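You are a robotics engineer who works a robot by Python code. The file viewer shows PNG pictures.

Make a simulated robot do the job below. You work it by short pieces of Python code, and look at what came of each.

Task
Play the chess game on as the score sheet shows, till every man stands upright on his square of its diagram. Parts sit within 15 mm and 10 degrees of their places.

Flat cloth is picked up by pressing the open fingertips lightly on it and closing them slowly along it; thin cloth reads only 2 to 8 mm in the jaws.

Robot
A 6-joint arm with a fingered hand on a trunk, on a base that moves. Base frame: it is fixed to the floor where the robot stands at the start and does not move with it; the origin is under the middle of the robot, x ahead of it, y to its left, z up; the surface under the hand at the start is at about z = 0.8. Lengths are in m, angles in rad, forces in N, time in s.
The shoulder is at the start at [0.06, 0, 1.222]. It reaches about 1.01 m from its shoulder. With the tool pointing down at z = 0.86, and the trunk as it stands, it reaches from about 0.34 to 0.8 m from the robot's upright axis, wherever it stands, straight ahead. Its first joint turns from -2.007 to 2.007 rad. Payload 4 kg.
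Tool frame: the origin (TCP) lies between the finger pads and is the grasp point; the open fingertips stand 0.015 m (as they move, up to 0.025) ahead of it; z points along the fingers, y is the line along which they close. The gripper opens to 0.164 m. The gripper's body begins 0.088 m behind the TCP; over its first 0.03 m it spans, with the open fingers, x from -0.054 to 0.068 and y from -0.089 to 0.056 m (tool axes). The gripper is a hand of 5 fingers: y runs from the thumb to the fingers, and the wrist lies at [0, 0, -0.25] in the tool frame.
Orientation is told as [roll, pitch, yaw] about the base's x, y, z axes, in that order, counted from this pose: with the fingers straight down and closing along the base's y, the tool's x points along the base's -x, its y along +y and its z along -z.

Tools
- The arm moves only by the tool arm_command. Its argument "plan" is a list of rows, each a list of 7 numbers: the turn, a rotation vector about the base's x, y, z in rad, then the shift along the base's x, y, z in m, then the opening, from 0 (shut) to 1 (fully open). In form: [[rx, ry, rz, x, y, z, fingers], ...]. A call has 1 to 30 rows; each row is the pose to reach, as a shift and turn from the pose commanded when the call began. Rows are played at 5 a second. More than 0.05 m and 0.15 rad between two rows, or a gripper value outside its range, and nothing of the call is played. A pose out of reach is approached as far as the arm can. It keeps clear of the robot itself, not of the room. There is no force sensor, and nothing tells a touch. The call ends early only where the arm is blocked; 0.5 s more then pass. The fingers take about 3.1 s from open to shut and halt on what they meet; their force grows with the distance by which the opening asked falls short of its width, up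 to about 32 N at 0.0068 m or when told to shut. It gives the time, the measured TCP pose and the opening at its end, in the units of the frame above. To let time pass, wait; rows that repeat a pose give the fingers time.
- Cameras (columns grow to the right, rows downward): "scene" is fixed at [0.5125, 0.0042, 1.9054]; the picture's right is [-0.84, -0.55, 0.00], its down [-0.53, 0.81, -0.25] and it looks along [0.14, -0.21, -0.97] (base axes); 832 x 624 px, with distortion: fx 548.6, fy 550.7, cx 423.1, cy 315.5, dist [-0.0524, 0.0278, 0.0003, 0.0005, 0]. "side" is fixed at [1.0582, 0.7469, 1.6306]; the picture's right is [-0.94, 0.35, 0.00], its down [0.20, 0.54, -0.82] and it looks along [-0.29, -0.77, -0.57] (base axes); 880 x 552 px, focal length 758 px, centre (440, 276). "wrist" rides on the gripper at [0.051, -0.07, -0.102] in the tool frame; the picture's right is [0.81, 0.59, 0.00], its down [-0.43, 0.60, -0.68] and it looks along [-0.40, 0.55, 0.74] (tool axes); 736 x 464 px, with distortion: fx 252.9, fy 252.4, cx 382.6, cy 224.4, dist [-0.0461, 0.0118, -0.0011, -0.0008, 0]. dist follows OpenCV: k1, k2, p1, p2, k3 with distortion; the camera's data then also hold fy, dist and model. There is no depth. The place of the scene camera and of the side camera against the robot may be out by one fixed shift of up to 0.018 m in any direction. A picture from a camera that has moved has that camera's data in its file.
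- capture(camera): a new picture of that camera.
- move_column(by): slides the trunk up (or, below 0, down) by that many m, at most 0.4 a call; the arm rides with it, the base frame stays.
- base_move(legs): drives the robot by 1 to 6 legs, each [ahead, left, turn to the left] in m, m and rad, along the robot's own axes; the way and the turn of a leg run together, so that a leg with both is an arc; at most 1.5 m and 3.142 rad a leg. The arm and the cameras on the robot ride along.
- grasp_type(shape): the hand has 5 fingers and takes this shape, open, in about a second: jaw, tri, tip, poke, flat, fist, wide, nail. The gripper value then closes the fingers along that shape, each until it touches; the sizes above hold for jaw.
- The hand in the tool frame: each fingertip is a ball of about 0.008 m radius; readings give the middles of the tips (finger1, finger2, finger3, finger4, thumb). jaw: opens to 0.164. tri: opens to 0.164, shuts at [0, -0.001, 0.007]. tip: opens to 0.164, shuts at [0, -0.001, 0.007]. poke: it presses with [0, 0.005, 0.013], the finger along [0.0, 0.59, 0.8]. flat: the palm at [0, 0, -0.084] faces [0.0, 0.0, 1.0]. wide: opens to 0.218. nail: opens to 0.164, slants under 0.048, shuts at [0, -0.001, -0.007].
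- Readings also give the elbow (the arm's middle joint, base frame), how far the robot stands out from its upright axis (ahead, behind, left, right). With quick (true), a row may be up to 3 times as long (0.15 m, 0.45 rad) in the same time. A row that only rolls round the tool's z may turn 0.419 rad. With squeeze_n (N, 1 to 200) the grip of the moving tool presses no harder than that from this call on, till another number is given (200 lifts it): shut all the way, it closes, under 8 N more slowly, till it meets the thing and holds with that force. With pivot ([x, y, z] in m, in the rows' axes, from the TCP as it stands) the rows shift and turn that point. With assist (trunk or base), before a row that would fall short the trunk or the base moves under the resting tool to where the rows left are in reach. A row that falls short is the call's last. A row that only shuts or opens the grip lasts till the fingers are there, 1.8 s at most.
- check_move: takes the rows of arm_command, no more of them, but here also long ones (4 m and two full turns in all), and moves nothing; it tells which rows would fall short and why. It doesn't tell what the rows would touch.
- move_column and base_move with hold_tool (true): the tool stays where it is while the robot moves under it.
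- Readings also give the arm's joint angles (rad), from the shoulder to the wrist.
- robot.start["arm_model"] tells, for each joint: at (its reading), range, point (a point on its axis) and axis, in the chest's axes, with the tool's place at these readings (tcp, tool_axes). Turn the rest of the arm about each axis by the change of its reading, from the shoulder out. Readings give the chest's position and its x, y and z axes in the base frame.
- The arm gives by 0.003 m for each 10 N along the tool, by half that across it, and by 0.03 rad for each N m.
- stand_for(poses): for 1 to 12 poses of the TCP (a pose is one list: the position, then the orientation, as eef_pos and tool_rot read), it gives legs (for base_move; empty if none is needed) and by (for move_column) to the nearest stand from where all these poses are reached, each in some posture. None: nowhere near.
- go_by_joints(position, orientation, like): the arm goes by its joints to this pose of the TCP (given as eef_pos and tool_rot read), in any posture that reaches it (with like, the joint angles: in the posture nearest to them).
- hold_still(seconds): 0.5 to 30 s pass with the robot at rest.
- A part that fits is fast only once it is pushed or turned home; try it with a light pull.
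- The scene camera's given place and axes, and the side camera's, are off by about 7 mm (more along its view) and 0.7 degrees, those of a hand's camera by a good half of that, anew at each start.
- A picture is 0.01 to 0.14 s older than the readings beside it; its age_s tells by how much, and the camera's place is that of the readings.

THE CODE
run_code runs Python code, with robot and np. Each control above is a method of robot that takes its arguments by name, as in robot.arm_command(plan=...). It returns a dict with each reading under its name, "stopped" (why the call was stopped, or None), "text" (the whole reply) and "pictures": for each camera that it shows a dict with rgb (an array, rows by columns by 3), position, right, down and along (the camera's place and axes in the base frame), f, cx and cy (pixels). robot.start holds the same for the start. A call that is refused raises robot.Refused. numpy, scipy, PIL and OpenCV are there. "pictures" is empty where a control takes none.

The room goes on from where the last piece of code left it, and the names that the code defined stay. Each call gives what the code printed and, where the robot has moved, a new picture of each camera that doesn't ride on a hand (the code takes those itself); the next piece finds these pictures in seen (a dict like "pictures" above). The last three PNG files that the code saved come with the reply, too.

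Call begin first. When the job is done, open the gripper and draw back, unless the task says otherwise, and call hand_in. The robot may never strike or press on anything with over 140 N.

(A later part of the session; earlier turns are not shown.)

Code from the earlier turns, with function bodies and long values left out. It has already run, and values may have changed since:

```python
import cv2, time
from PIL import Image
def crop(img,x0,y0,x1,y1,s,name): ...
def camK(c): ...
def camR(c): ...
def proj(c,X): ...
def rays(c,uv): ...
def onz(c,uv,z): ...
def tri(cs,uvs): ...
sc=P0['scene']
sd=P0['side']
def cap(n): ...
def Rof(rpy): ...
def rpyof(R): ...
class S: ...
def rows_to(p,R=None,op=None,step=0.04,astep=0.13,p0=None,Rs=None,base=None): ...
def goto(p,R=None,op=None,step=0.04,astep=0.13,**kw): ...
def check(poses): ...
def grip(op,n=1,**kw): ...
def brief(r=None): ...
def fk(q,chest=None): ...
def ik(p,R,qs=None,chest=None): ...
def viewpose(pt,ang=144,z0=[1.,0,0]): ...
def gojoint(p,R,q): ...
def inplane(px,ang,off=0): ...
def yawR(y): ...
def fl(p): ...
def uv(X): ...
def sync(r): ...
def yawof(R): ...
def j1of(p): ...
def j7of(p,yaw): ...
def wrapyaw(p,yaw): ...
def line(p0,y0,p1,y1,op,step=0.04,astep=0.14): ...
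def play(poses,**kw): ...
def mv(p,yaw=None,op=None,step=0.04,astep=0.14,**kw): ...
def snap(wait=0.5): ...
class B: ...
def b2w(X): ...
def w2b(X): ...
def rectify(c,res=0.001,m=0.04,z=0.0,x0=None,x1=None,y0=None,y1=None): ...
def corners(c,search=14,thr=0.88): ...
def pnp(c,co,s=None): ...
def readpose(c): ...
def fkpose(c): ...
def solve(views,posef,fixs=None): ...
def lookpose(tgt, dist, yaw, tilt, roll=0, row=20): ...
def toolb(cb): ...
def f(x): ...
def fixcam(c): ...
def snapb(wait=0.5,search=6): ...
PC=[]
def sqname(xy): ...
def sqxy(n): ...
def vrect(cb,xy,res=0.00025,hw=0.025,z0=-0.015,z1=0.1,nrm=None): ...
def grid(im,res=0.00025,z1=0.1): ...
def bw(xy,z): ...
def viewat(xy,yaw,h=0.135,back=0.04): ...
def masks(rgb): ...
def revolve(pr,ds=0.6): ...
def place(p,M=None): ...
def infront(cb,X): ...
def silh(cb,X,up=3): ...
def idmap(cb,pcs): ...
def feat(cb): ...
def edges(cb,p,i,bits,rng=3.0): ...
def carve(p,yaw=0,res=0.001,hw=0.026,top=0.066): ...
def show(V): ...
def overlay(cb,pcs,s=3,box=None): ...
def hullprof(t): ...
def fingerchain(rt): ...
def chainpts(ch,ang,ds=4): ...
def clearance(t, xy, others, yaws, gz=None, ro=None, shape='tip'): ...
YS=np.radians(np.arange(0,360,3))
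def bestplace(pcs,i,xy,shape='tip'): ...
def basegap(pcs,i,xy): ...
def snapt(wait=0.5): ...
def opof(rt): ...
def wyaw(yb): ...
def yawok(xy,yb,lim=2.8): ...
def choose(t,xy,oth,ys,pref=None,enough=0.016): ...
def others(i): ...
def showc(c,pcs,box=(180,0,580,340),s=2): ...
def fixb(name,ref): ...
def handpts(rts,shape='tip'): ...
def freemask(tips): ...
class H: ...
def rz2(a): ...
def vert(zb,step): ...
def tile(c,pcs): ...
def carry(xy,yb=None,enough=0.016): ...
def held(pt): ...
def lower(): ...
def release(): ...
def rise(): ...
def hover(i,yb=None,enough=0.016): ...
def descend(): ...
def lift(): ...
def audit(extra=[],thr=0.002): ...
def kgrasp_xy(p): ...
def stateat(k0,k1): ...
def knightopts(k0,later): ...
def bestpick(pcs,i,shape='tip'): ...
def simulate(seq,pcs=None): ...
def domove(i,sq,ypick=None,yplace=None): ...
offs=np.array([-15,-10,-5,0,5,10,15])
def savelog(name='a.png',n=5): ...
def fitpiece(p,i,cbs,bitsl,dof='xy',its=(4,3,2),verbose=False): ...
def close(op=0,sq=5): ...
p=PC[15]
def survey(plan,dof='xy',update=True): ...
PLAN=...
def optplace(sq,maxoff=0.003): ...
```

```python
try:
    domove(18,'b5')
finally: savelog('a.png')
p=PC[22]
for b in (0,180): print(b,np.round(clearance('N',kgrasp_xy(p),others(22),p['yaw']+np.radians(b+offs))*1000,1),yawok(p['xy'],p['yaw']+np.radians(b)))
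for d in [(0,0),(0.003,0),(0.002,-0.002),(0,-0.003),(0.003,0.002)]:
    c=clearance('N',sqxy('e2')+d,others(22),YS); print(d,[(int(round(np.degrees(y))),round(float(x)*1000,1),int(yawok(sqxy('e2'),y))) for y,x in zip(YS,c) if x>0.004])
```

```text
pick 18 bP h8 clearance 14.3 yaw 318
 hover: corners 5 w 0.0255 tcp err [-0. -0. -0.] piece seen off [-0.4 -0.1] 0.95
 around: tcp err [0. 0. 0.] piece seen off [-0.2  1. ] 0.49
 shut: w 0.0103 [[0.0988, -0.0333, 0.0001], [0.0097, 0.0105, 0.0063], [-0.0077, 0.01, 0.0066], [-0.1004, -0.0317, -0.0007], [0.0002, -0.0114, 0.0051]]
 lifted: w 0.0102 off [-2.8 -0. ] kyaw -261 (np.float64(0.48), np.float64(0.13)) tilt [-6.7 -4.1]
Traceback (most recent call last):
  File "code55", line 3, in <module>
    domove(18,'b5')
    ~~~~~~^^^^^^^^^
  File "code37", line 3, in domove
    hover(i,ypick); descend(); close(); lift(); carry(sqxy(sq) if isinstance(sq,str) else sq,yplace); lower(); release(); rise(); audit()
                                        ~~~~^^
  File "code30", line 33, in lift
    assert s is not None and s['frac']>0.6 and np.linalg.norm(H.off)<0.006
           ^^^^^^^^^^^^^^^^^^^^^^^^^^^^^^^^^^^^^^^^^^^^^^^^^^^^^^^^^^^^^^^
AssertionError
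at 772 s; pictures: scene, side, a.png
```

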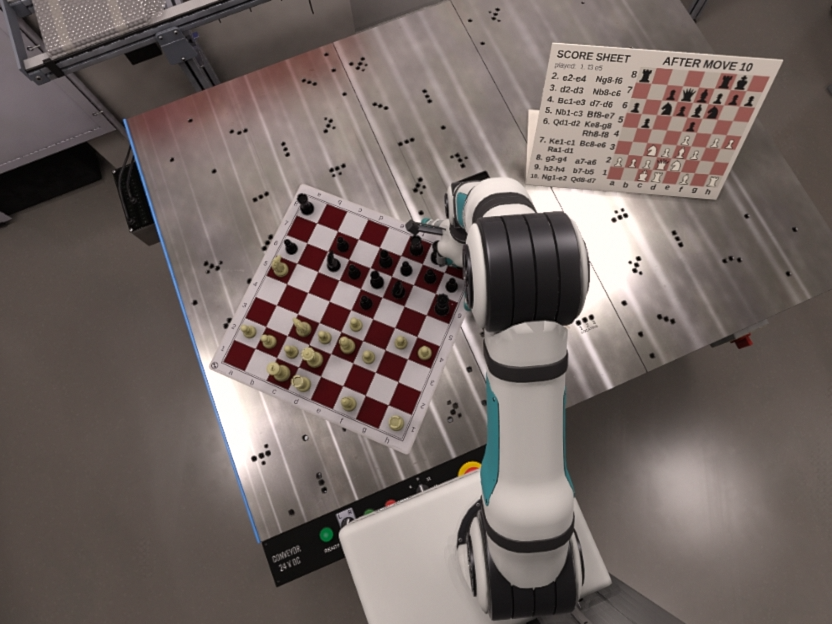

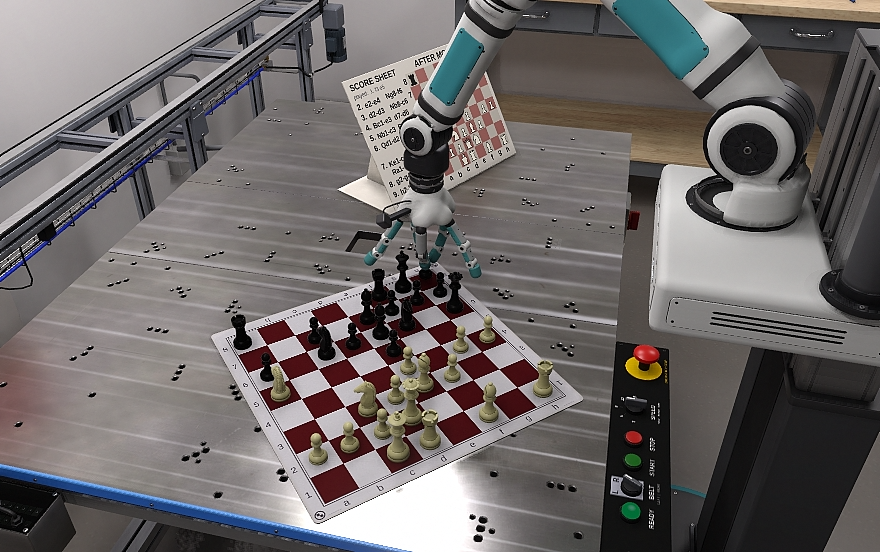

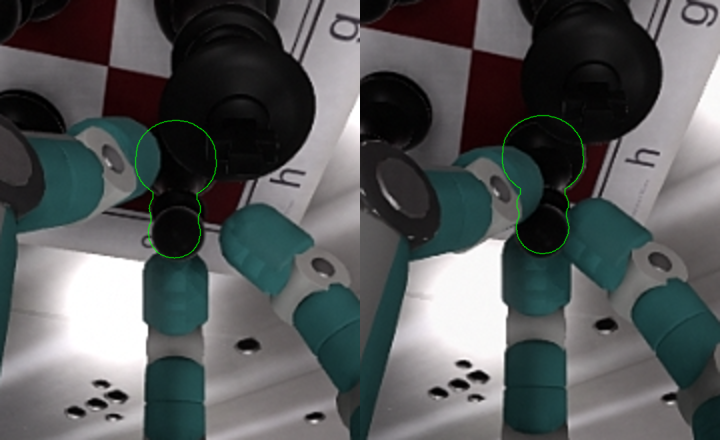

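```python
H.off=np.array([-0.0015,0])
try:
    carry(sqxy('b5')); lower(); release(); rise(); audit()
finally: savelog('a.png')
p=PC[22]
for b in (0,180): print(b,np.round(clearance('N',kgrasp_xy(p),others(22),p['yaw']+np.radians(b+offs))*1000,1),yawok(p['xy'],p['yaw']+np.radians(b)))
for d in [(0,0),(0.003,0),(0.002,-0.002),(0,-0.003),(0.003,0.002)]:
    c=clearance('N',sqxy('e2')+d,others(22),YS); print(d,[(int(round(np.degrees(y))),round(float(x)*1000,1),int(yawok(sqxy('e2'),y))) for y,x in zip(YS,c) if x>0.004])
```

```text
place clearance 16.5 yaw 3 gap 23
 above: w 0.0101 tcp err [-0.1  0.6  0.4] in-hand shift [-1.7 -0.1] 0.97
 low: corners 21 tcp err [ 1.   0.5 -0.3]
 down: dz 0.5 w 0.0096
 released: w 0.0262 off square [-1.7  0.3] off hand [-2.5  0.2] (np.float64(0.96), np.float64(0.19))
 audit: moved [] unclear ['bPf7', 'bPg7', 'bPe5', 'bBe6']
0 [7.  5.8 5.  4.8 5.  5.9 7.1] True
180 [ 7.9  9.6 13.  15.  12.8 10.7  8.9] True
(0, 0) [(87, 5.6, 1), (90, 5.2, 1)]
(0.003, 0) [(84, 5.1, 1), (87, 7.4, 1), (90, 7.0, 1), (93, 4.8, 1), (156, 5.1, 1), (159, 5.3, 1), (210, 4.2, 1), (300, 5.1, 1), (303, 5.3, 1), (354, 4.2, 1)]
(0.002, -0.002) [(84, 6.2, 1), (87, 7.1, 1), (90, 4.8, 1), (156, 6.2, 1), (159, 6.1, 1), (300, 6.2, 1), (303, 6.1, 1)]
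(0, -0.003) [(84, 6.0, 1), (87, 5.0, 1), (156, 6.0, 1), (159, 4.7, 1), (300, 6.0, 1), (303, 4.7, 1)]
(0.003, 0.002) [(87, 5.7, 1), (90, 8.0, 1), (93, 6.4, 1), (96, 4.2, 1)]
at 787 s; pictures: scene, side, a.png
```

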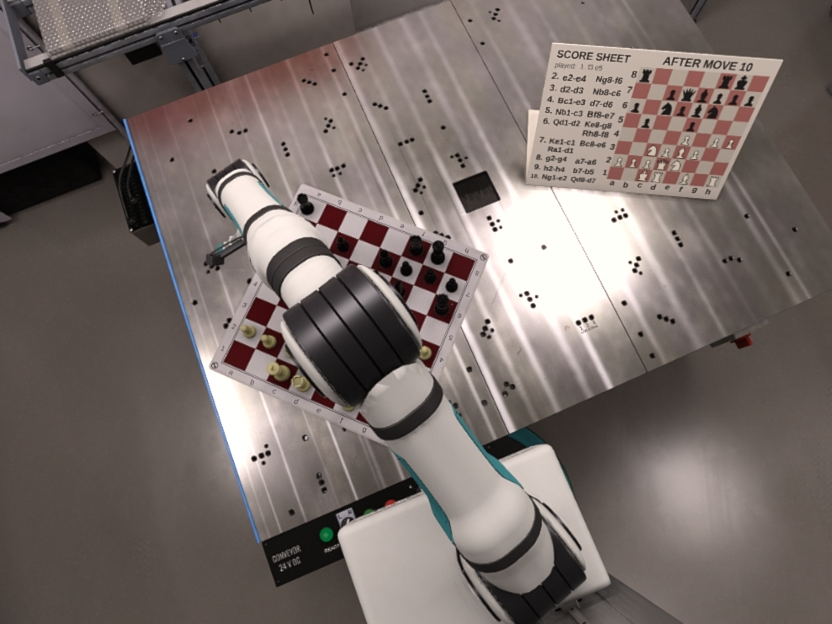

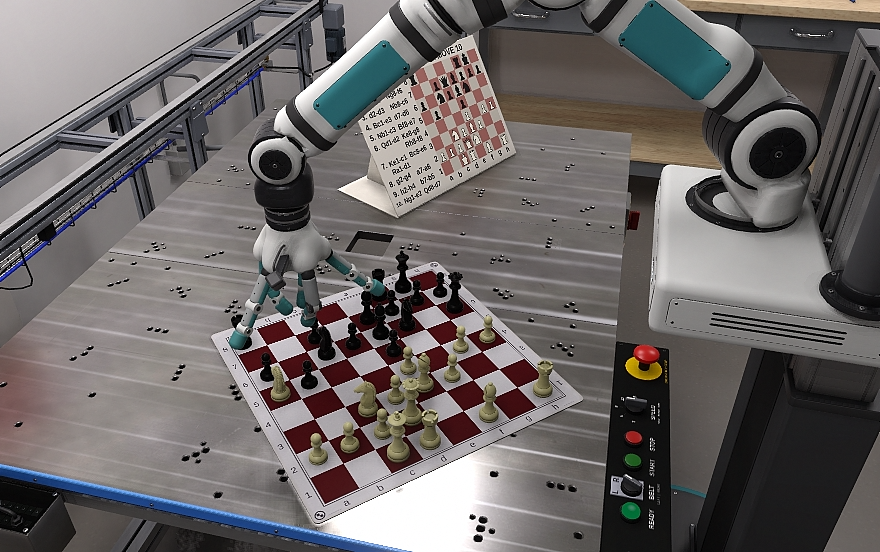

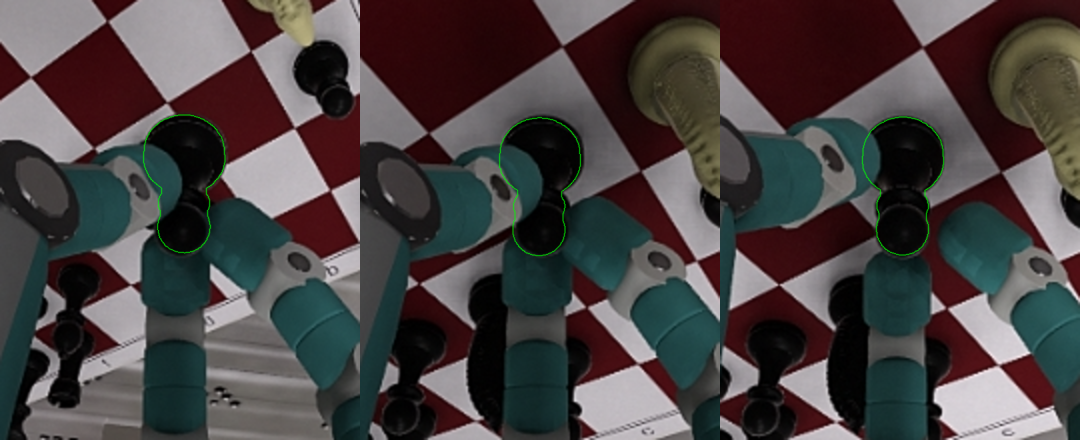

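```python
try:
    hover(22,PC[22]['yaw']+np.pi); descend(); close(); lift(); xy,yb=optplace('e2',0.003); assert abs(np.degrees(yb)-89)<6; carry(xy,yb); lower(); release(); rise(); audit()
finally: savelog('a.png')
```

```text
pick 22 wN a5 clearance 15.0 yaw 270
 hover: corners 12 w 0.028 tcp err [-0.5  0.5 -0.9] piece seen off [0.  0.2] 0.99
 around: tcp err [ 0.5 -0.2 -0.1] piece seen off [0.1 0. ] 0.97
 shut: w 0.0084 [[0.106, -0.0337, -0.0042], [0.0067, 0.0104, 0.0067], [-0.0079, 0.0113, 0.0074], [-0.1052, -0.0349, -0.004], [0.0001, -0.0126, 0.0075]]
 lifted: w 0.0087 off [ 2.6 -1.8] kyaw -178 (np.float64(0.91), np.float64(0.22)) tilt [-1.6  1.2]
opt: clearance 8.1 yaw 88 piece offset [4.9 2.5]
place clearance 7.3 yaw 88 gap 21
 above: w 0.0085 tcp err [-1.2  0.5 -1. ] in-hand shift [ 1.4 -1.3] 0.64
 low: corners 25 tcp err [ 0.4 -0.1 -0.5]
 down: dz 1.1 w 0.0085
 released: w 0.0276 off square [-1.   0.1] off hand [1.7 1.9] (np.float64(0.81), np.float64(0.16))
 audit: moved [] unclear ['bPc7', 'bPf7', 'bPe5', 'bBe6']
at 815 s; pictures: scene, side, a.png
```

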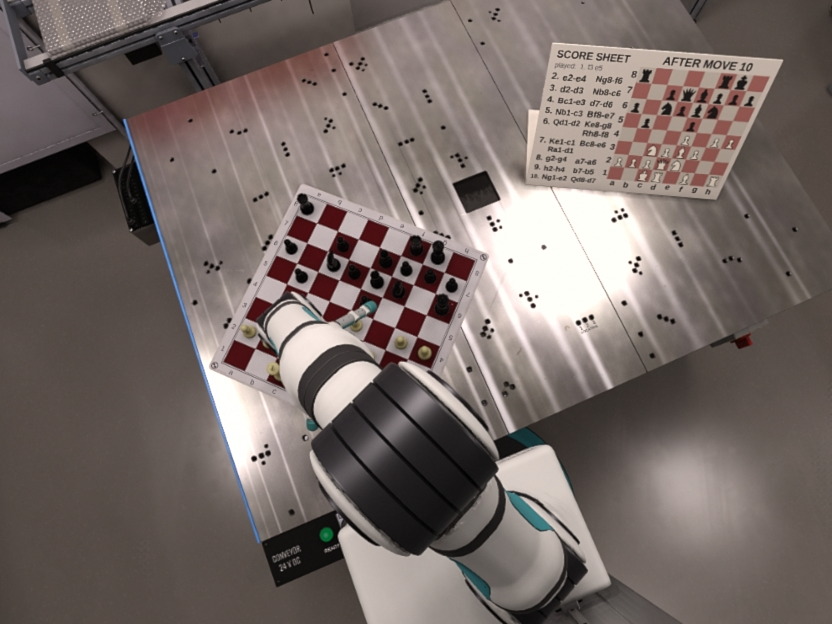

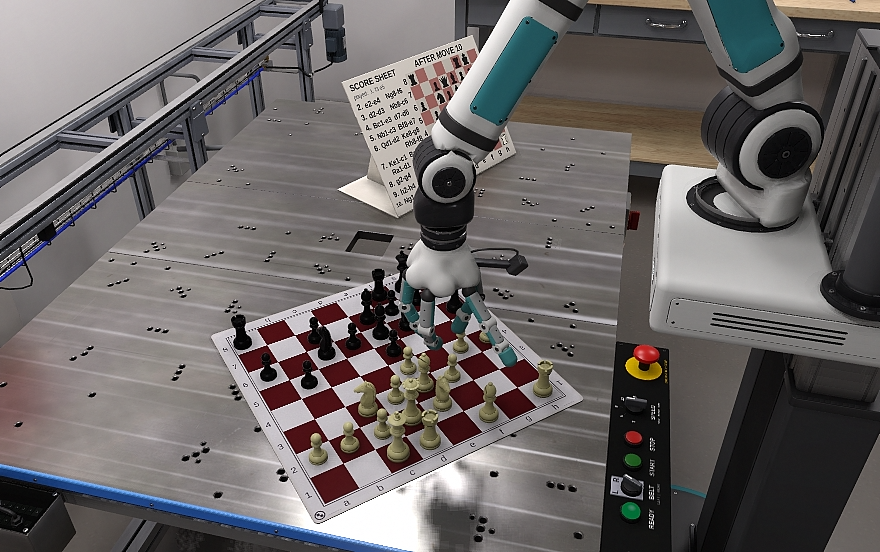

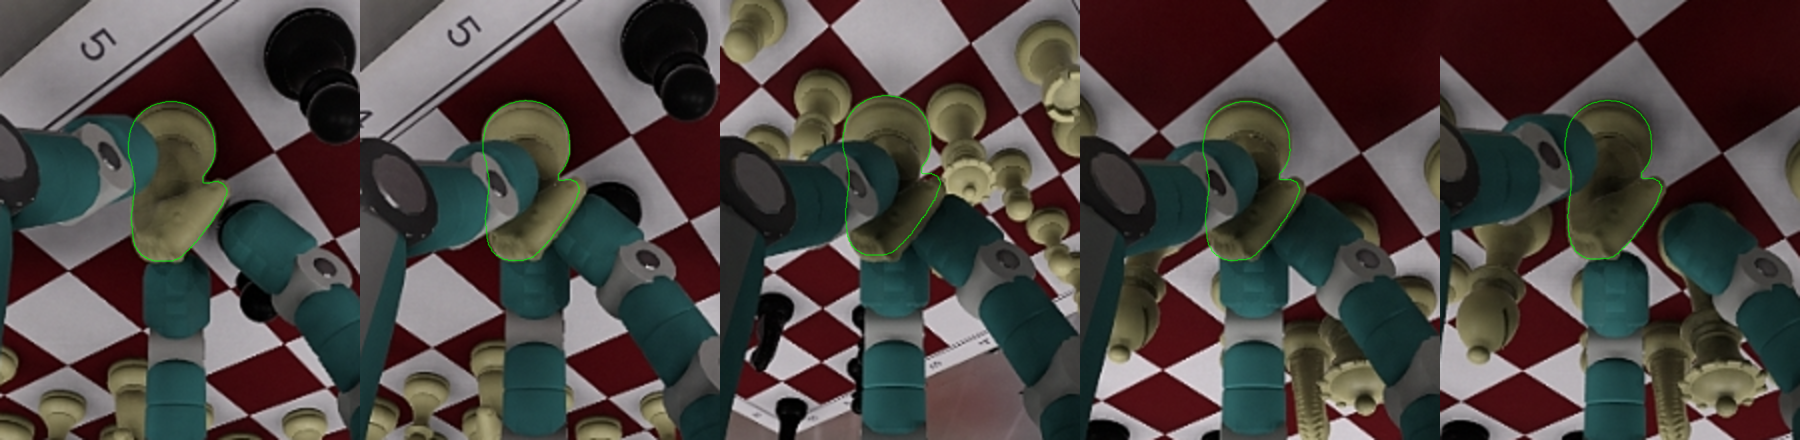

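```python
try:
    domove(24,'d7')
finally: savelog('a.png')
```

```text
pick 24 bQ h6 clearance 31.5 yaw 99
 hover: corners 10 w 0.0373 tcp err [-0.3 -0.  -0.2] piece seen off [ 0.1 -0. ] 0.83
 around: tcp err [ 0.5 -0.5  0.3] piece seen off [-0.1  0. ] 0.73
 shut: w 0.0083 [[0.1063, -0.0342, -0.0044], [0.0086, 0.0117, 0.0065], [-0.0078, 0.0126, 0.008], [-0.1049, -0.0334, -0.0034], [0.0002, -0.0132, 0.0065]]
 lifted: w 0.0089 off [-1.9  2.9] kyaw -105 (np.float64(0.51), np.float64(0.58)) tilt [-3.4  0.7]
Traceback (most recent call last):
  File "code58", line 3, in <module>
    domove(24,'d7')
    ~~~~~~^^^^^^^^^
  File "code37", line 3, in domove
    hover(i,ypick); descend(); close(); lift(); carry(sqxy(sq) if isinstance(sq,str) else sq,yplace); lower(); release(); rise(); audit()
                                        ~~~~^^
  File "code30", line 33, in lift
    assert s is not None and s['frac']>0.6 and np.linalg.norm(H.off)<0.006
           ^^^^^^^^^^^^^^^^^^^^^^^^^^^^^^^^^^^^^^^^^^^^^^^^^^^^^^^^^^^^^^^
AssertionError
at 824 s; pictures: scene, side, a.png
```

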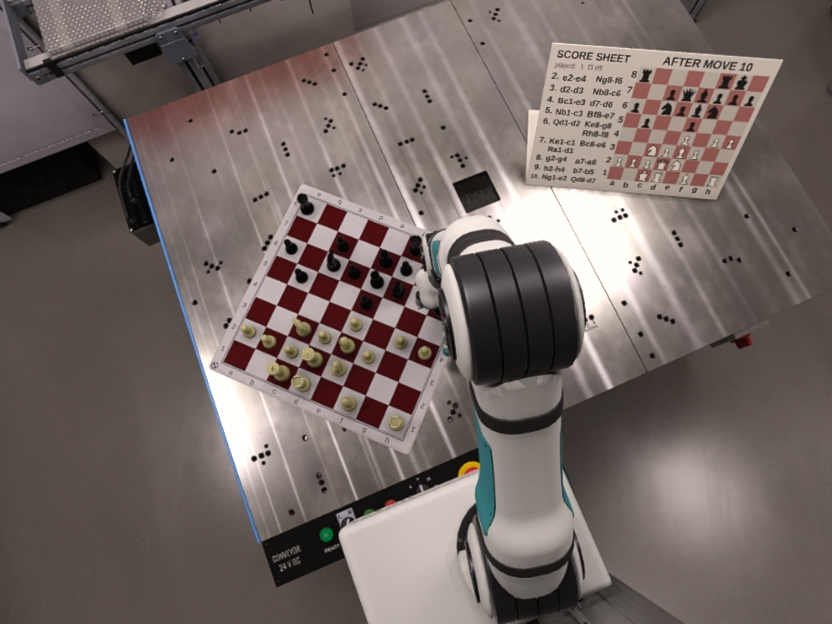

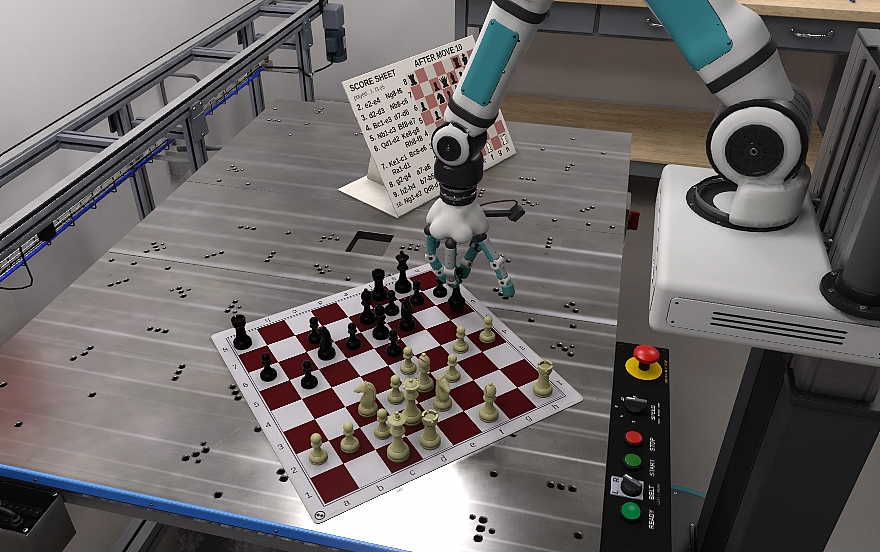

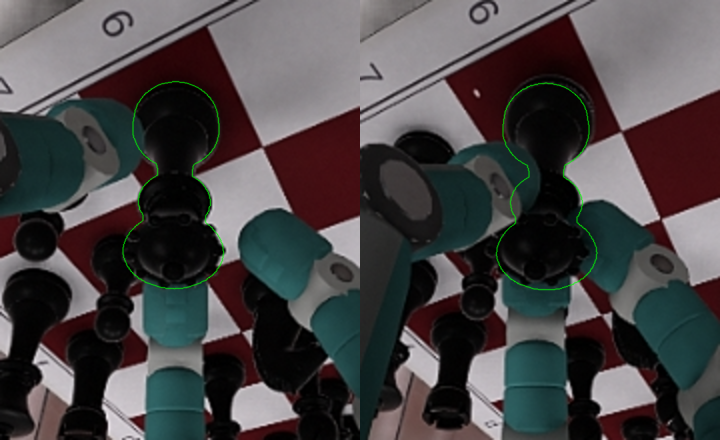

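```python
c=snapt(); s=fixb('side',sd); pt,_=toolb(c['b']); q=held(pt)
print(fitpiece(q,24,[c['b']],[None],dof='xyt',its=(6,5,4,3,2)),np.degrees(q['tilt']),(q['xy']-pt[:2])*1000,q['z'])
print(fitpiece(q,24,[c['b'],s],[None,None],dof='xytz',its=(3,2,2)),np.degrees(q['tilt']),(q['xy']-pt[:2])*1000,q['z'],pt[2]-H.gz)
u=proj(s,[np.r_[q['xy'],0.05]])[0].astype(int)
Image.fromarray(np.hstack([overlay(c['b'],[q],4,(290,100,470,300)),overlay(s,[q],8,(u[0]-50,u[1]-50,u[0]+50,u[1]+50))])).save('a.png')
```

```text
{'n': 93, 'frac': np.float64(0.7884615384615384), 'mad': np.float64(0.3341697124478207), 'bias': np.float64(-0.244026492949923), 'nv': 1} [-2.3095  0.8471] [-1.1515 -4.3516] 0.011645586299411481
{'n': 149, 'frac': np.float64(0.73224043715847), 'mad': np.float64(0.24745767305542876), 'bias': np.float64(-0.1349902721435102), 'nv': 2} [-2.3954  0.228 ] [-0.9989 -4.4455] 0.012089039563052144 0.011645586299411481
at 825 s; pictures: scene, side, a.png
```

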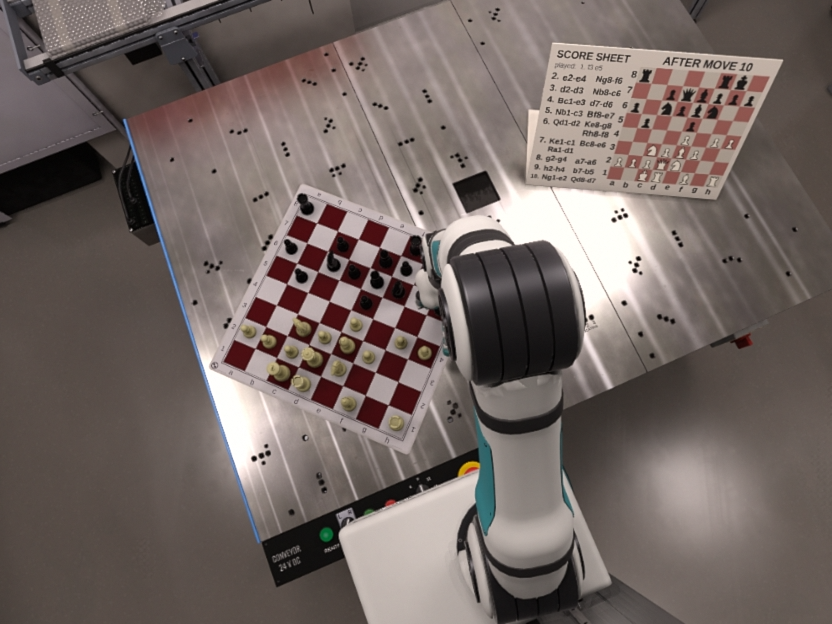

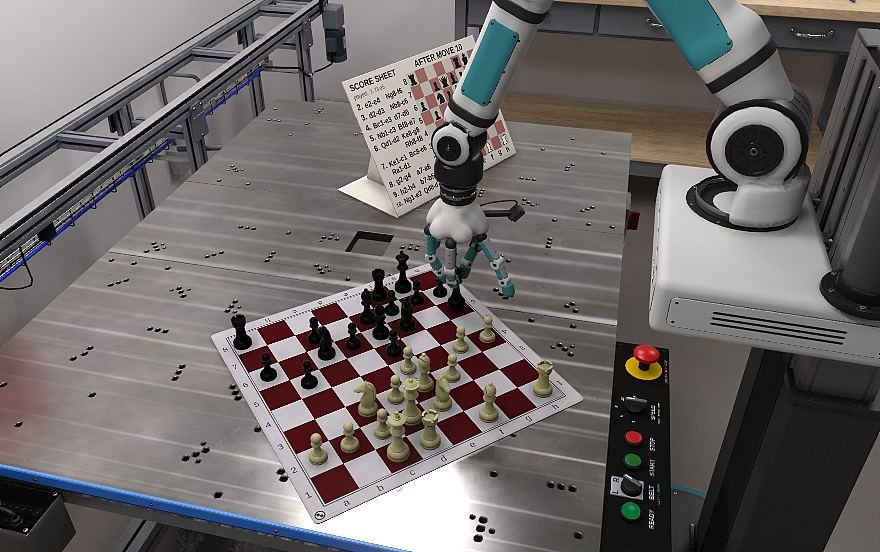

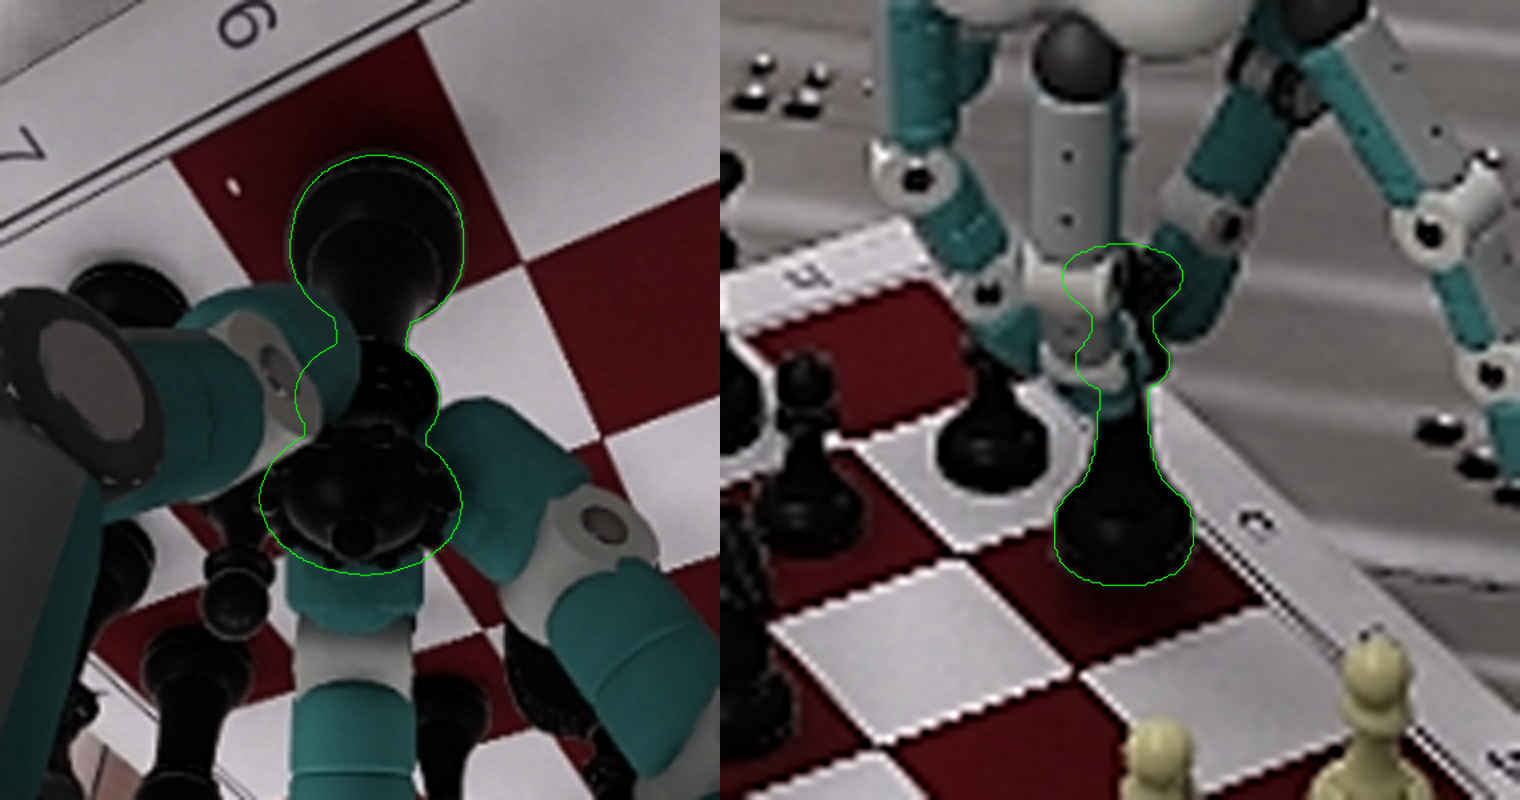

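```python
H.off=rz2(-H.yb)@(q['xy']-pt[:2]); H.xy=q['xy'].copy()
try:
    mv(S.p-[0,0,pt[2]-H.gz-0.0006],step=0.003); release(); rise()
    hover(24); descend(); close(); lift()
finally: savelog('a.png')
```

```text
released: w 0.0373 off square [0.6 1.5] off hand [-0.3 -2.7] (np.float64(0.78), np.float64(0.28))
pick 24 bQ h6 clearance 32.0 yaw 99
 hover: corners 10 w 0.0373 tcp err [0.7 0.7 0.2] piece seen off [0.4 0.1] 0.95
 around: tcp err [-0.2 -1.  -0.5] piece seen off [-0.3  0. ] 0.75
 shut: w 0.0095 [[0.1067, -0.0348, -0.0061], [0.0081, 0.0115, 0.0073], [-0.0084, 0.0118, 0.008], [-0.107, -0.0345, -0.0058], [0.0002, -0.0135, 0.0069]]
 lifted: w 0.0094 off [-0.7  0.4] kyaw -105 (np.float64(0.63), np.float64(0.48)) tilt [-1.1  0.4]
at 839 s; pictures: scene, side, a.png
```

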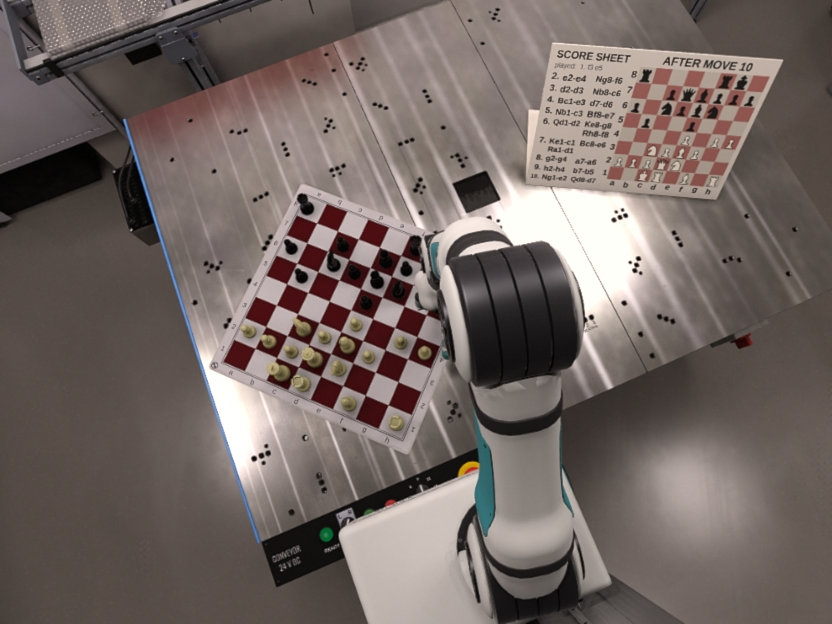

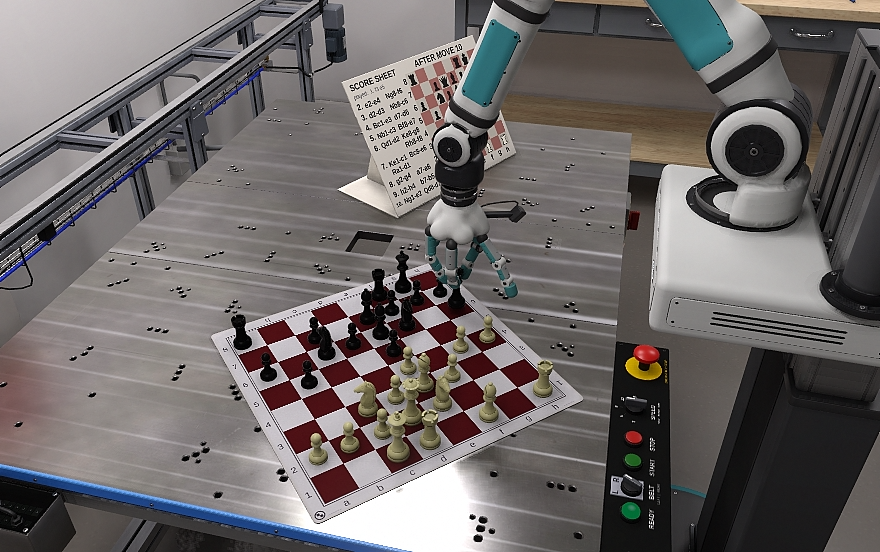

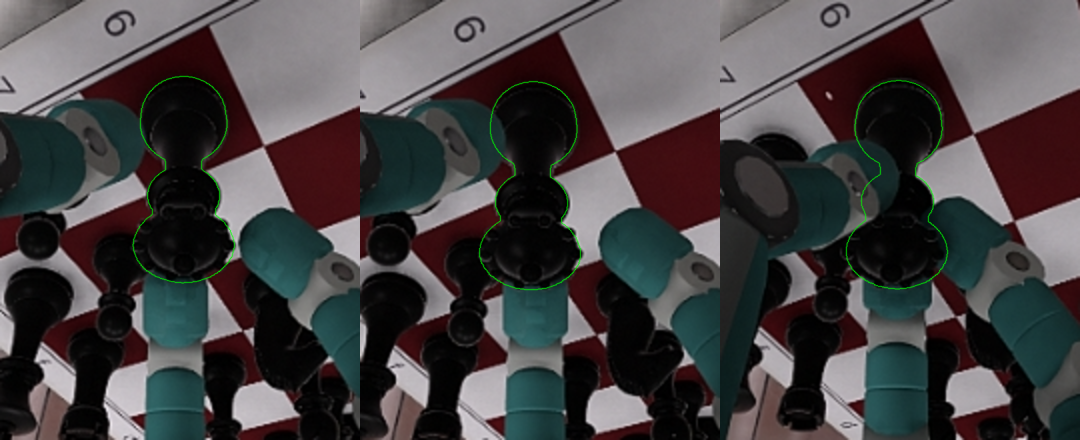

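```python
try:
    carry(sqxy('d7')); lower(); release(); rise(); audit()
finally: savelog('a.png')
```

```text
place clearance 12.4 yaw 150 gap 21
 above: w 0.009 tcp err [ 0.2 -0.2  0.4] in-hand shift [ 1.5 -0.3] 0.53
 low: corners 12 tcp err [-0.4  0.4 -0.3]
 down: dz 0.7 w 0.0094
 released: w 0.0383 off square [ 1.2 -0.3] off hand [ 1.4 -1.1] (np.float64(0.79), np.float64(0.18))
 audit: moved [] unclear ['wQd2', 'bPg7', 'wPc2', 'bRf8']
at 853 s; pictures: scene, side, a.png
```

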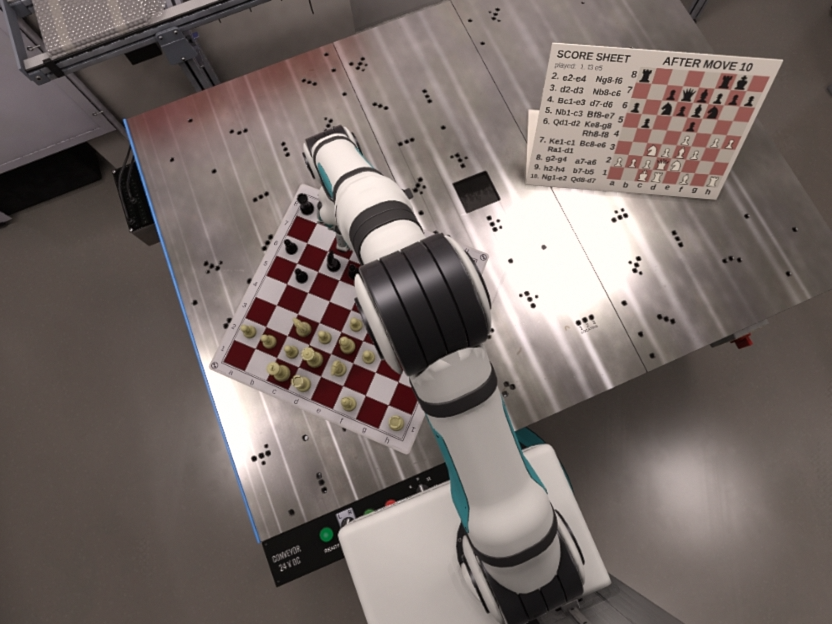

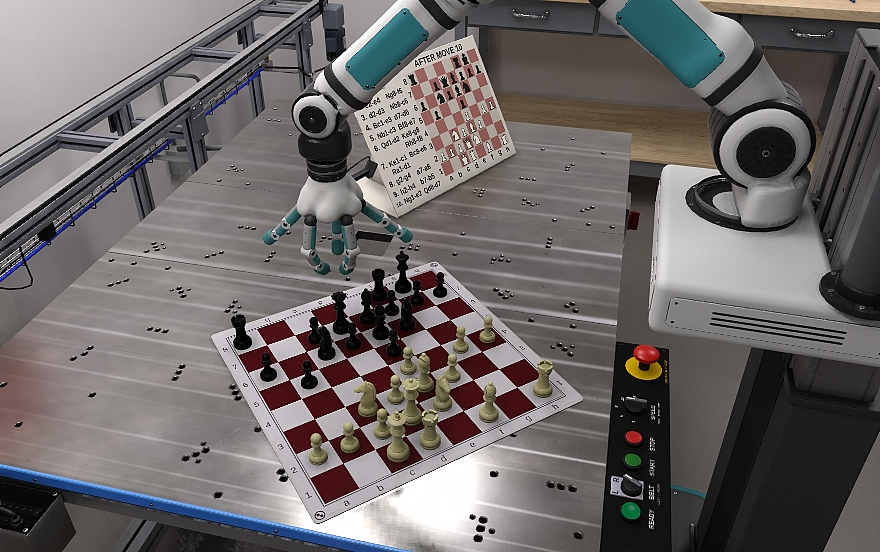

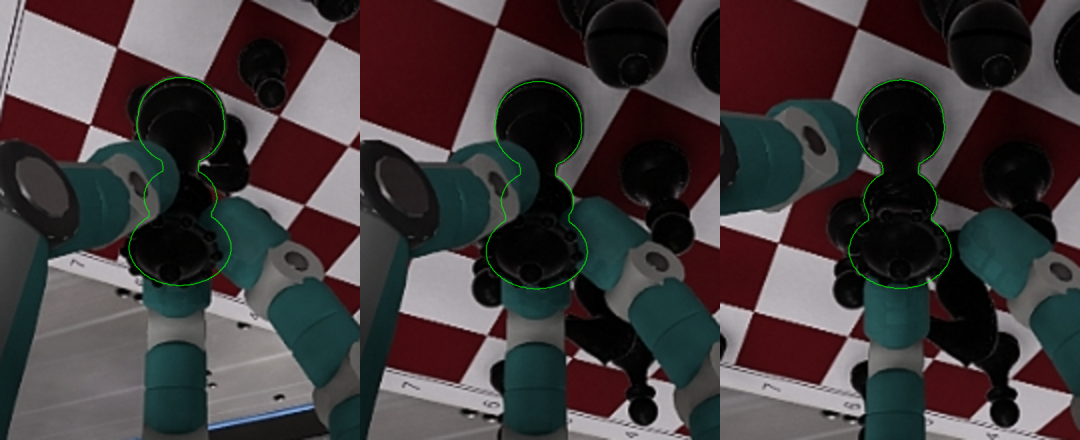

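```python
SV3=survey(PLAN,dof='xyt')
vert(0.3,0.03); mv([0.45,-0.34,1.16],-2.19); robot.grasp_type(shape='jaw'); S.op=1.0; grip(1.0,1); r=robot.hold_still(seconds=2); brief(r)
TGT={'wK':['c1'],'wQ':['d2'],'wR':['d1','h1'],'wB':['e3','f1'],'wN':['c3','e2'],'wP':['a2','b2','c2','d3','e4','f3','g4','h4'],'bK':['g8'],'bQ':['d7'],'bR':['a8','f8'],'bB':['e6','e7'],'bN':['c6','f6'],'bP':['a6','b5','c7','d6','e5','f7','g7','h7']}
print('matches diagram:',all(sorted(sqname(p['xy']) for p in PC if p['t']==k)==v for k,v in TGT.items()))
s1=fixb('scene',sc); s2=fixb('side',sd)
gx,gy=np.meshgrid(np.arange(-0.03,0.43,0.0005),np.arange(0.43,-0.03,-0.0005)); u=proj(s1,np.c_[gx.ravel(),gy.ravel(),np.full(gx.size,0.007)]).astype('f4').reshape(*gx.shape,2)
top=cv2.remap(s1['rgb'],u[...,0],u[...,1],cv2.INTER_CUBIC)
src=np.float32([[600,184],[1250,234],[987,785],[434,744]])/5+np.float32([519.6,29.6]); Hm=cv2.getPerspectiveTransform(src,np.float32([[60,60],[860,60],[860,860],[60,860]]))
dia=cv2.warpPerspective(s1['rgb'],Hm,top.shape[1::-1],flags=cv2.INTER_CUBIC)
Image.fromarray(np.hstack([top,dia])).save('a.png'); crop(s2['rgb'],200,235,600,530,3.5,'b.png')
```

```text
0 bR a8 off [-9.3 -2.6] change [ 0.1 -0.1] tilt 0.3 frac 0.96 views 4 
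1 wP h4 off [ 2.1 -0.5] change [0.3 0.1] tilt 0.2 frac 1.00 views 6 
2 wQ d2 off [-0.6  1.6] change [0. 0.] tilt 0.2 frac 0.85 views 6 
3 wP e4 off [-1.7 -0.8] change [0. 0.] tilt 0.2 frac 0.99 views 8 
4 bK g8 off [-0.8  0.3] change [-0.   0.4] tilt 0.4 frac 0.96 views 4 
5 bP c7 off [ 0.8 -3.5] change [-0.  -0.3] tilt 0.7 frac 0.96 views 5 
6 wR d1 off [-0.7 -3.2] change [0.2 0.2] tilt 0.2 frac 0.95 views 6 
7 bP f7 off [-1.8 -1.3] change [0.  0.1] tilt 0.1 frac 0.98 views 7 
8 bP g7 off [1.3 1.5] change [-0.  -0.5] tilt 1.1 frac 0.93 views 5 
9 bP h7 off [-0.   1.6] change [-0.1  0.1] tilt 0.7 frac 1.00 views 4 
10 bN f6 off [ 1.2 -1.6] change [-0.1  0.1] tilt 0.4 frac 0.89 views 9 yaw 268
11 wK c1 off [-1.1  0.4] change [-0.1  0. ] tilt 0.1 frac 0.95 views 5 
12 bN c6 off [0.4 0.1] change [-0.  -0.1] tilt 0.4 frac 0.93 views 6 yaw 105
13 bB e7 off [ 0.5 -0.9] change [-0.1 -0.1] tilt 0.3 frac 0.90 views 6 
14 bP e5 off [-1.  -0.6] change [ 0.1 -0. ] tilt 0.2 frac 0.93 views 9 
15 wN c3 off [ 1.1 -0.2] change [0.1 0.1] tilt 0.4 frac 0.99 views 6 yaw 155
16 wP g4 off [-1.1  0.6] change [0.  0.2] tilt 0.3 frac 0.99 views 8 
17 wB e3 off [0.4 2.4] change [-0.1  0.1] tilt 0.3 frac 0.99 views 9 
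18 bP b5 off [-1.4  0.5] change [0.2 0.2] tilt 0.1 frac 0.99 views 6 
19 wP a2 off [-1.3  1.9] change [-0.  -0.1] tilt 0.6 frac 1.00 views 5 
20 wP b2 off [-3.6 -1. ] change [-0. -0.] tilt 0.1 frac 1.00 views 5 
21 wP c2 off [-0.9 -2.3] change [-0.   0.1] tilt 0.4 frac 0.99 views 5 
22 wN e2 off [3.8 2.6] change [-0.1 -0.1] tilt 0.3 frac 0.97 views 6 yaw 269
23 wP f3 off [-0.5 -2. ] change [-0.  0.] tilt 0.3 frac 0.99 views 7 
24 bQ d7 off [ 0.7 -0.4] change [-0.5 -0.1] tilt 0.4 frac 0.87 views 6 
25 wP d3 off [-0.4  0.6] change [-0.  0.] tilt 0.1 frac 0.99 views 8 
26 bP a6 off [-0.3  0.2] change [0.3 1. ] tilt 0.2 frac 1.00 views 5 
27 bP d6 off [-0.8  0.4] change [ 0. -0.] tilt 0.3 frac 0.89 views 6 
28 bR f8 off [-0.5 -0. ] change [-0.2 -0.1] tilt 0.5 frac 0.94 views 6 
29 bB e6 off [1.3 0.8] change [-0.1 -0.1] tilt 0.2 frac 0.98 views 9 
30 wB f1 off [ 1.2 -3.1] change [-0.1 -0.1] tilt 0.3 frac 0.99 views 5 
31 wR h1 off [ 3.5 -1.5] change [-0.   0.1] tilt 0.2 frac 0.98 views 4 
t 890.8 pos [0.447, -0.3417, 1.1614] rot [-0.001, 0.002, -2.188] w 0.1638 q [0.71, -0.063, 0.0, 2.147, 0.003, 1.056, -0.712] trunk [-0.75, 0.24]
matches diagram: True
at 891 s; pictures: scene, side, a.png, b.png
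```

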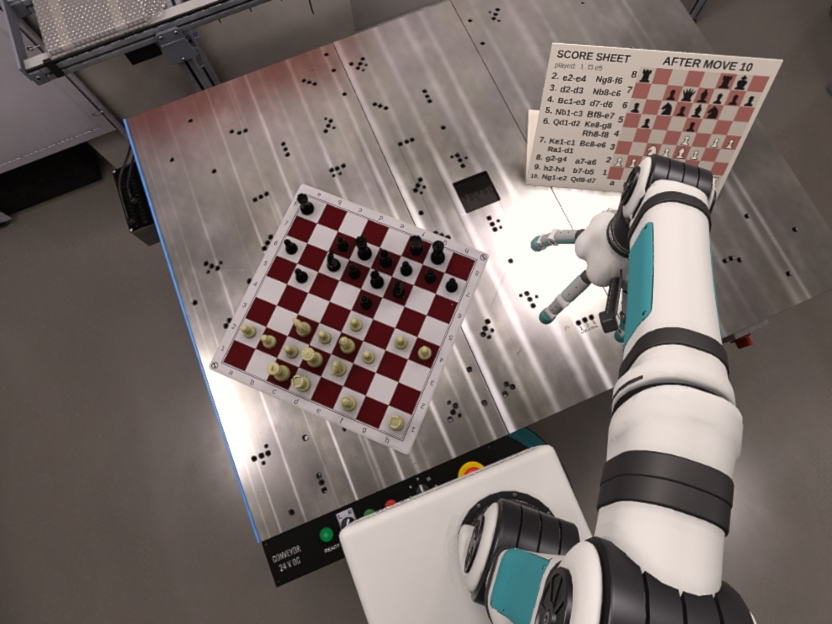

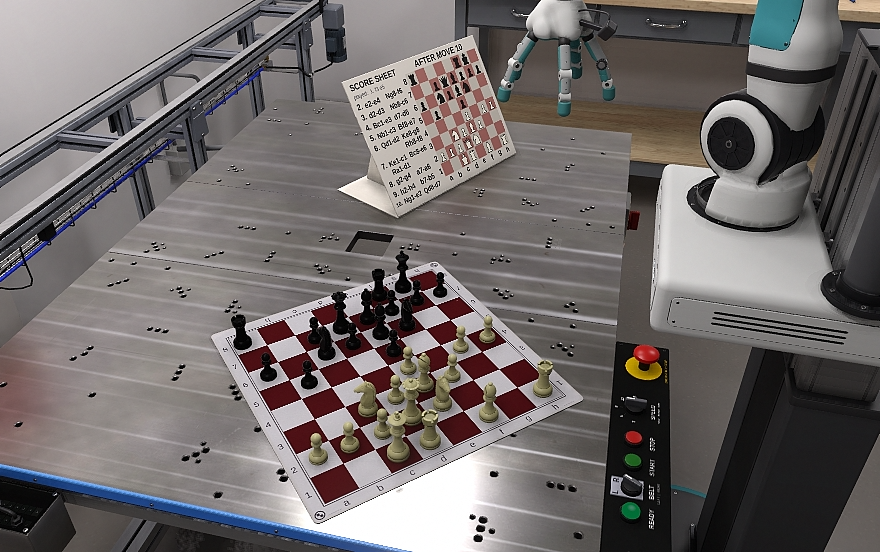

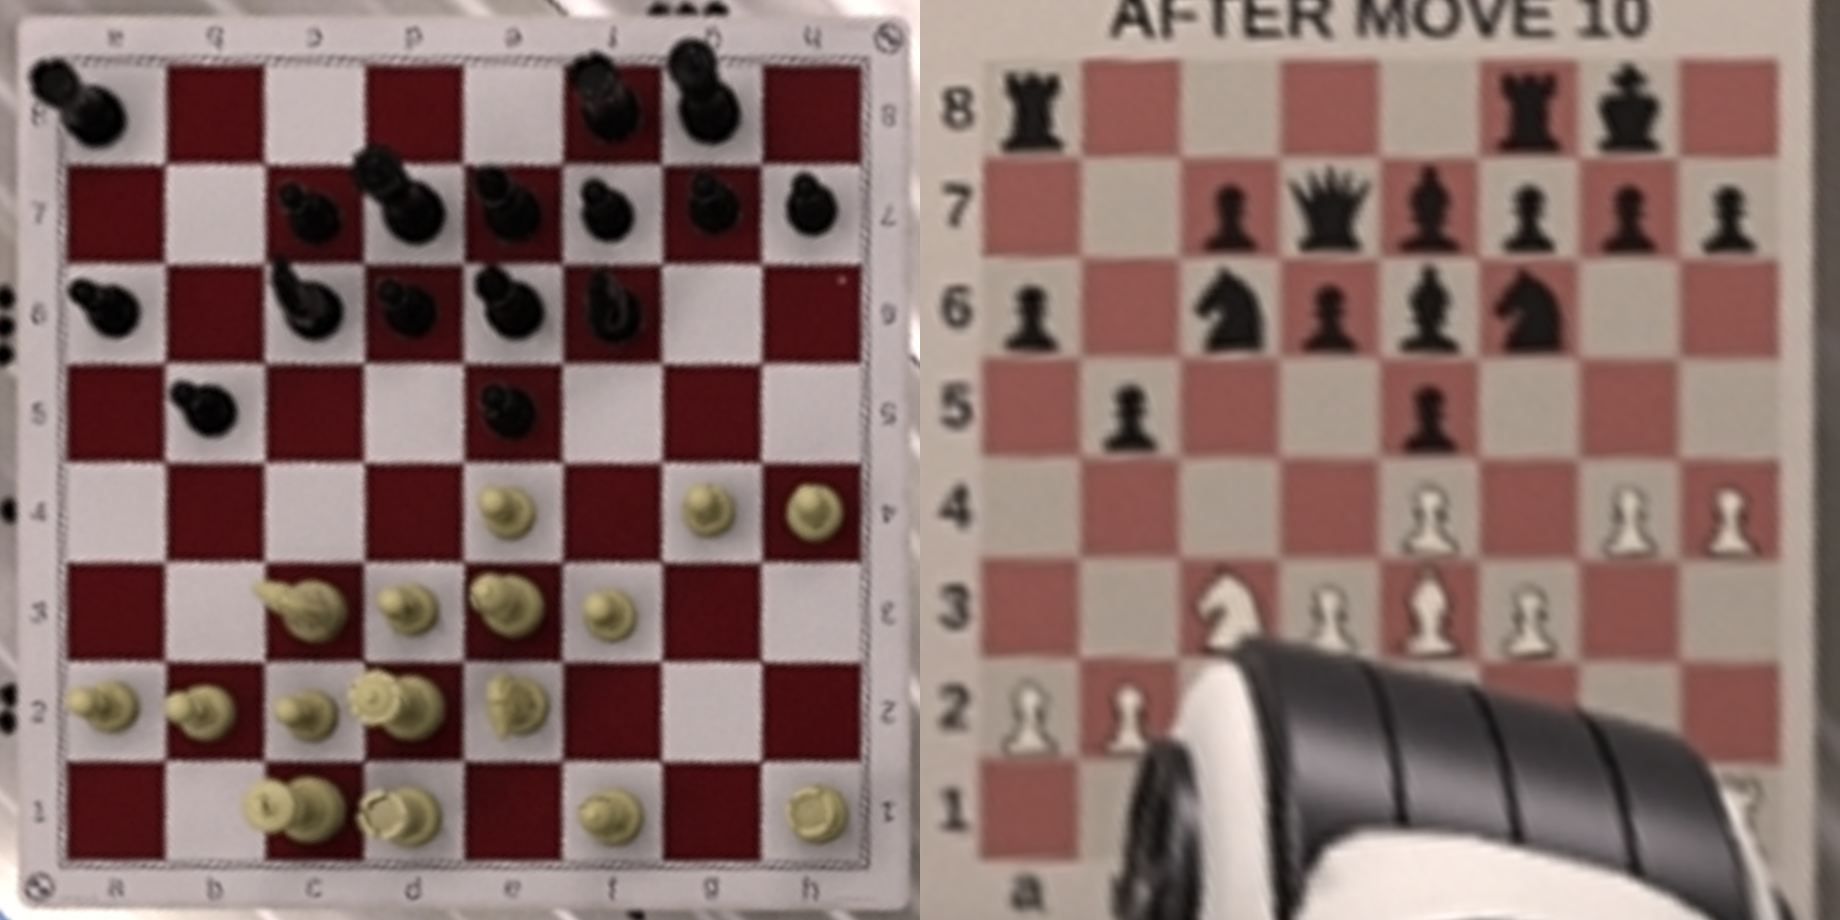

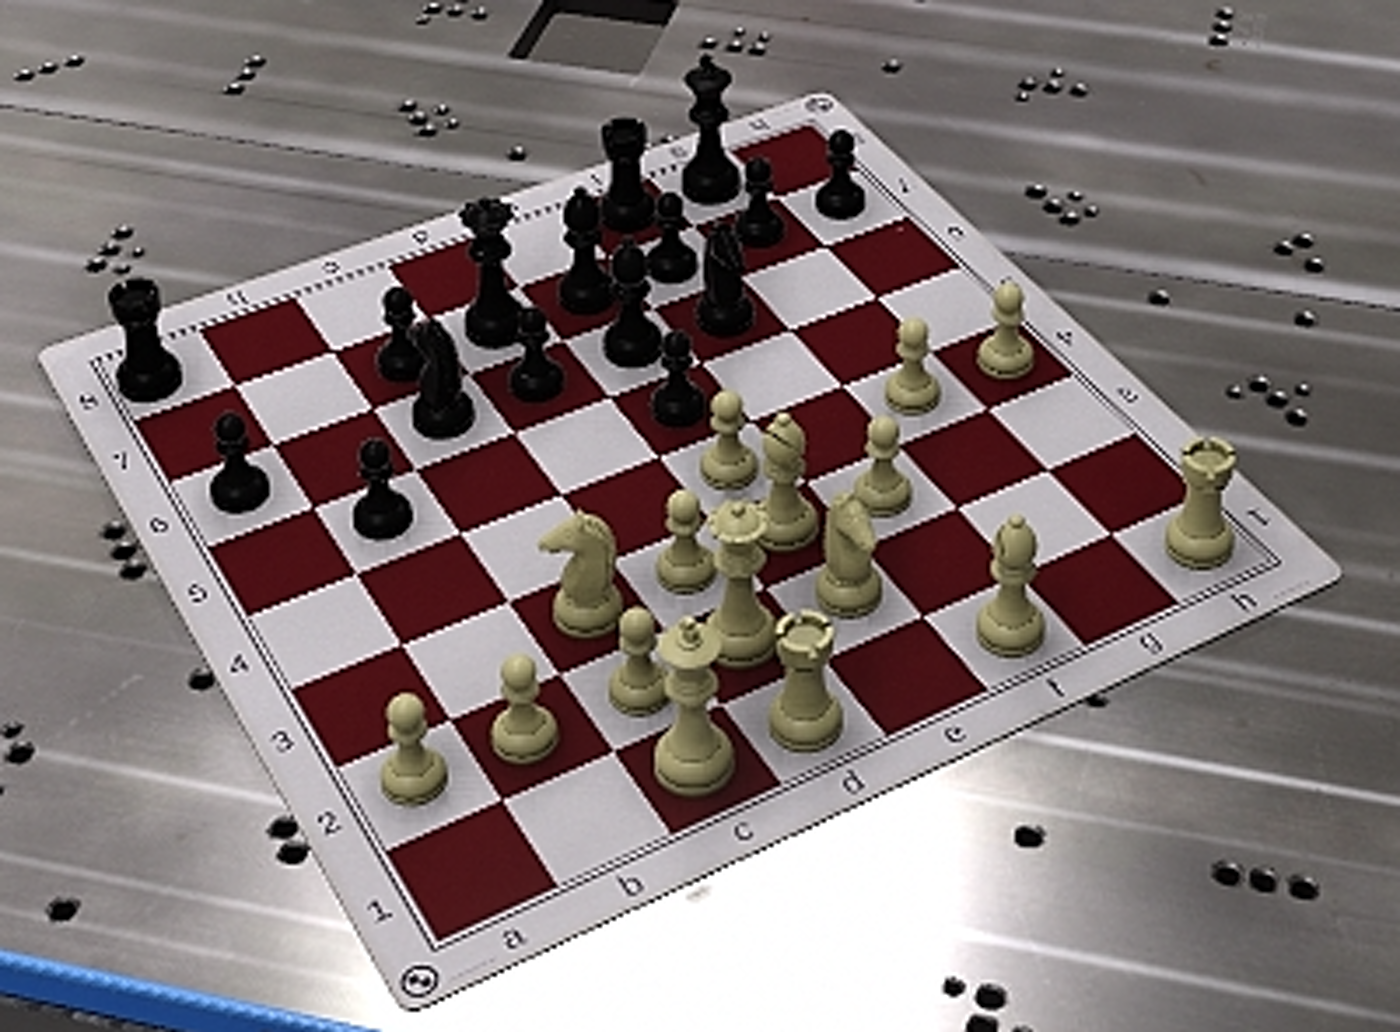

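Request:
hand_in()

```text
Handed in.
```

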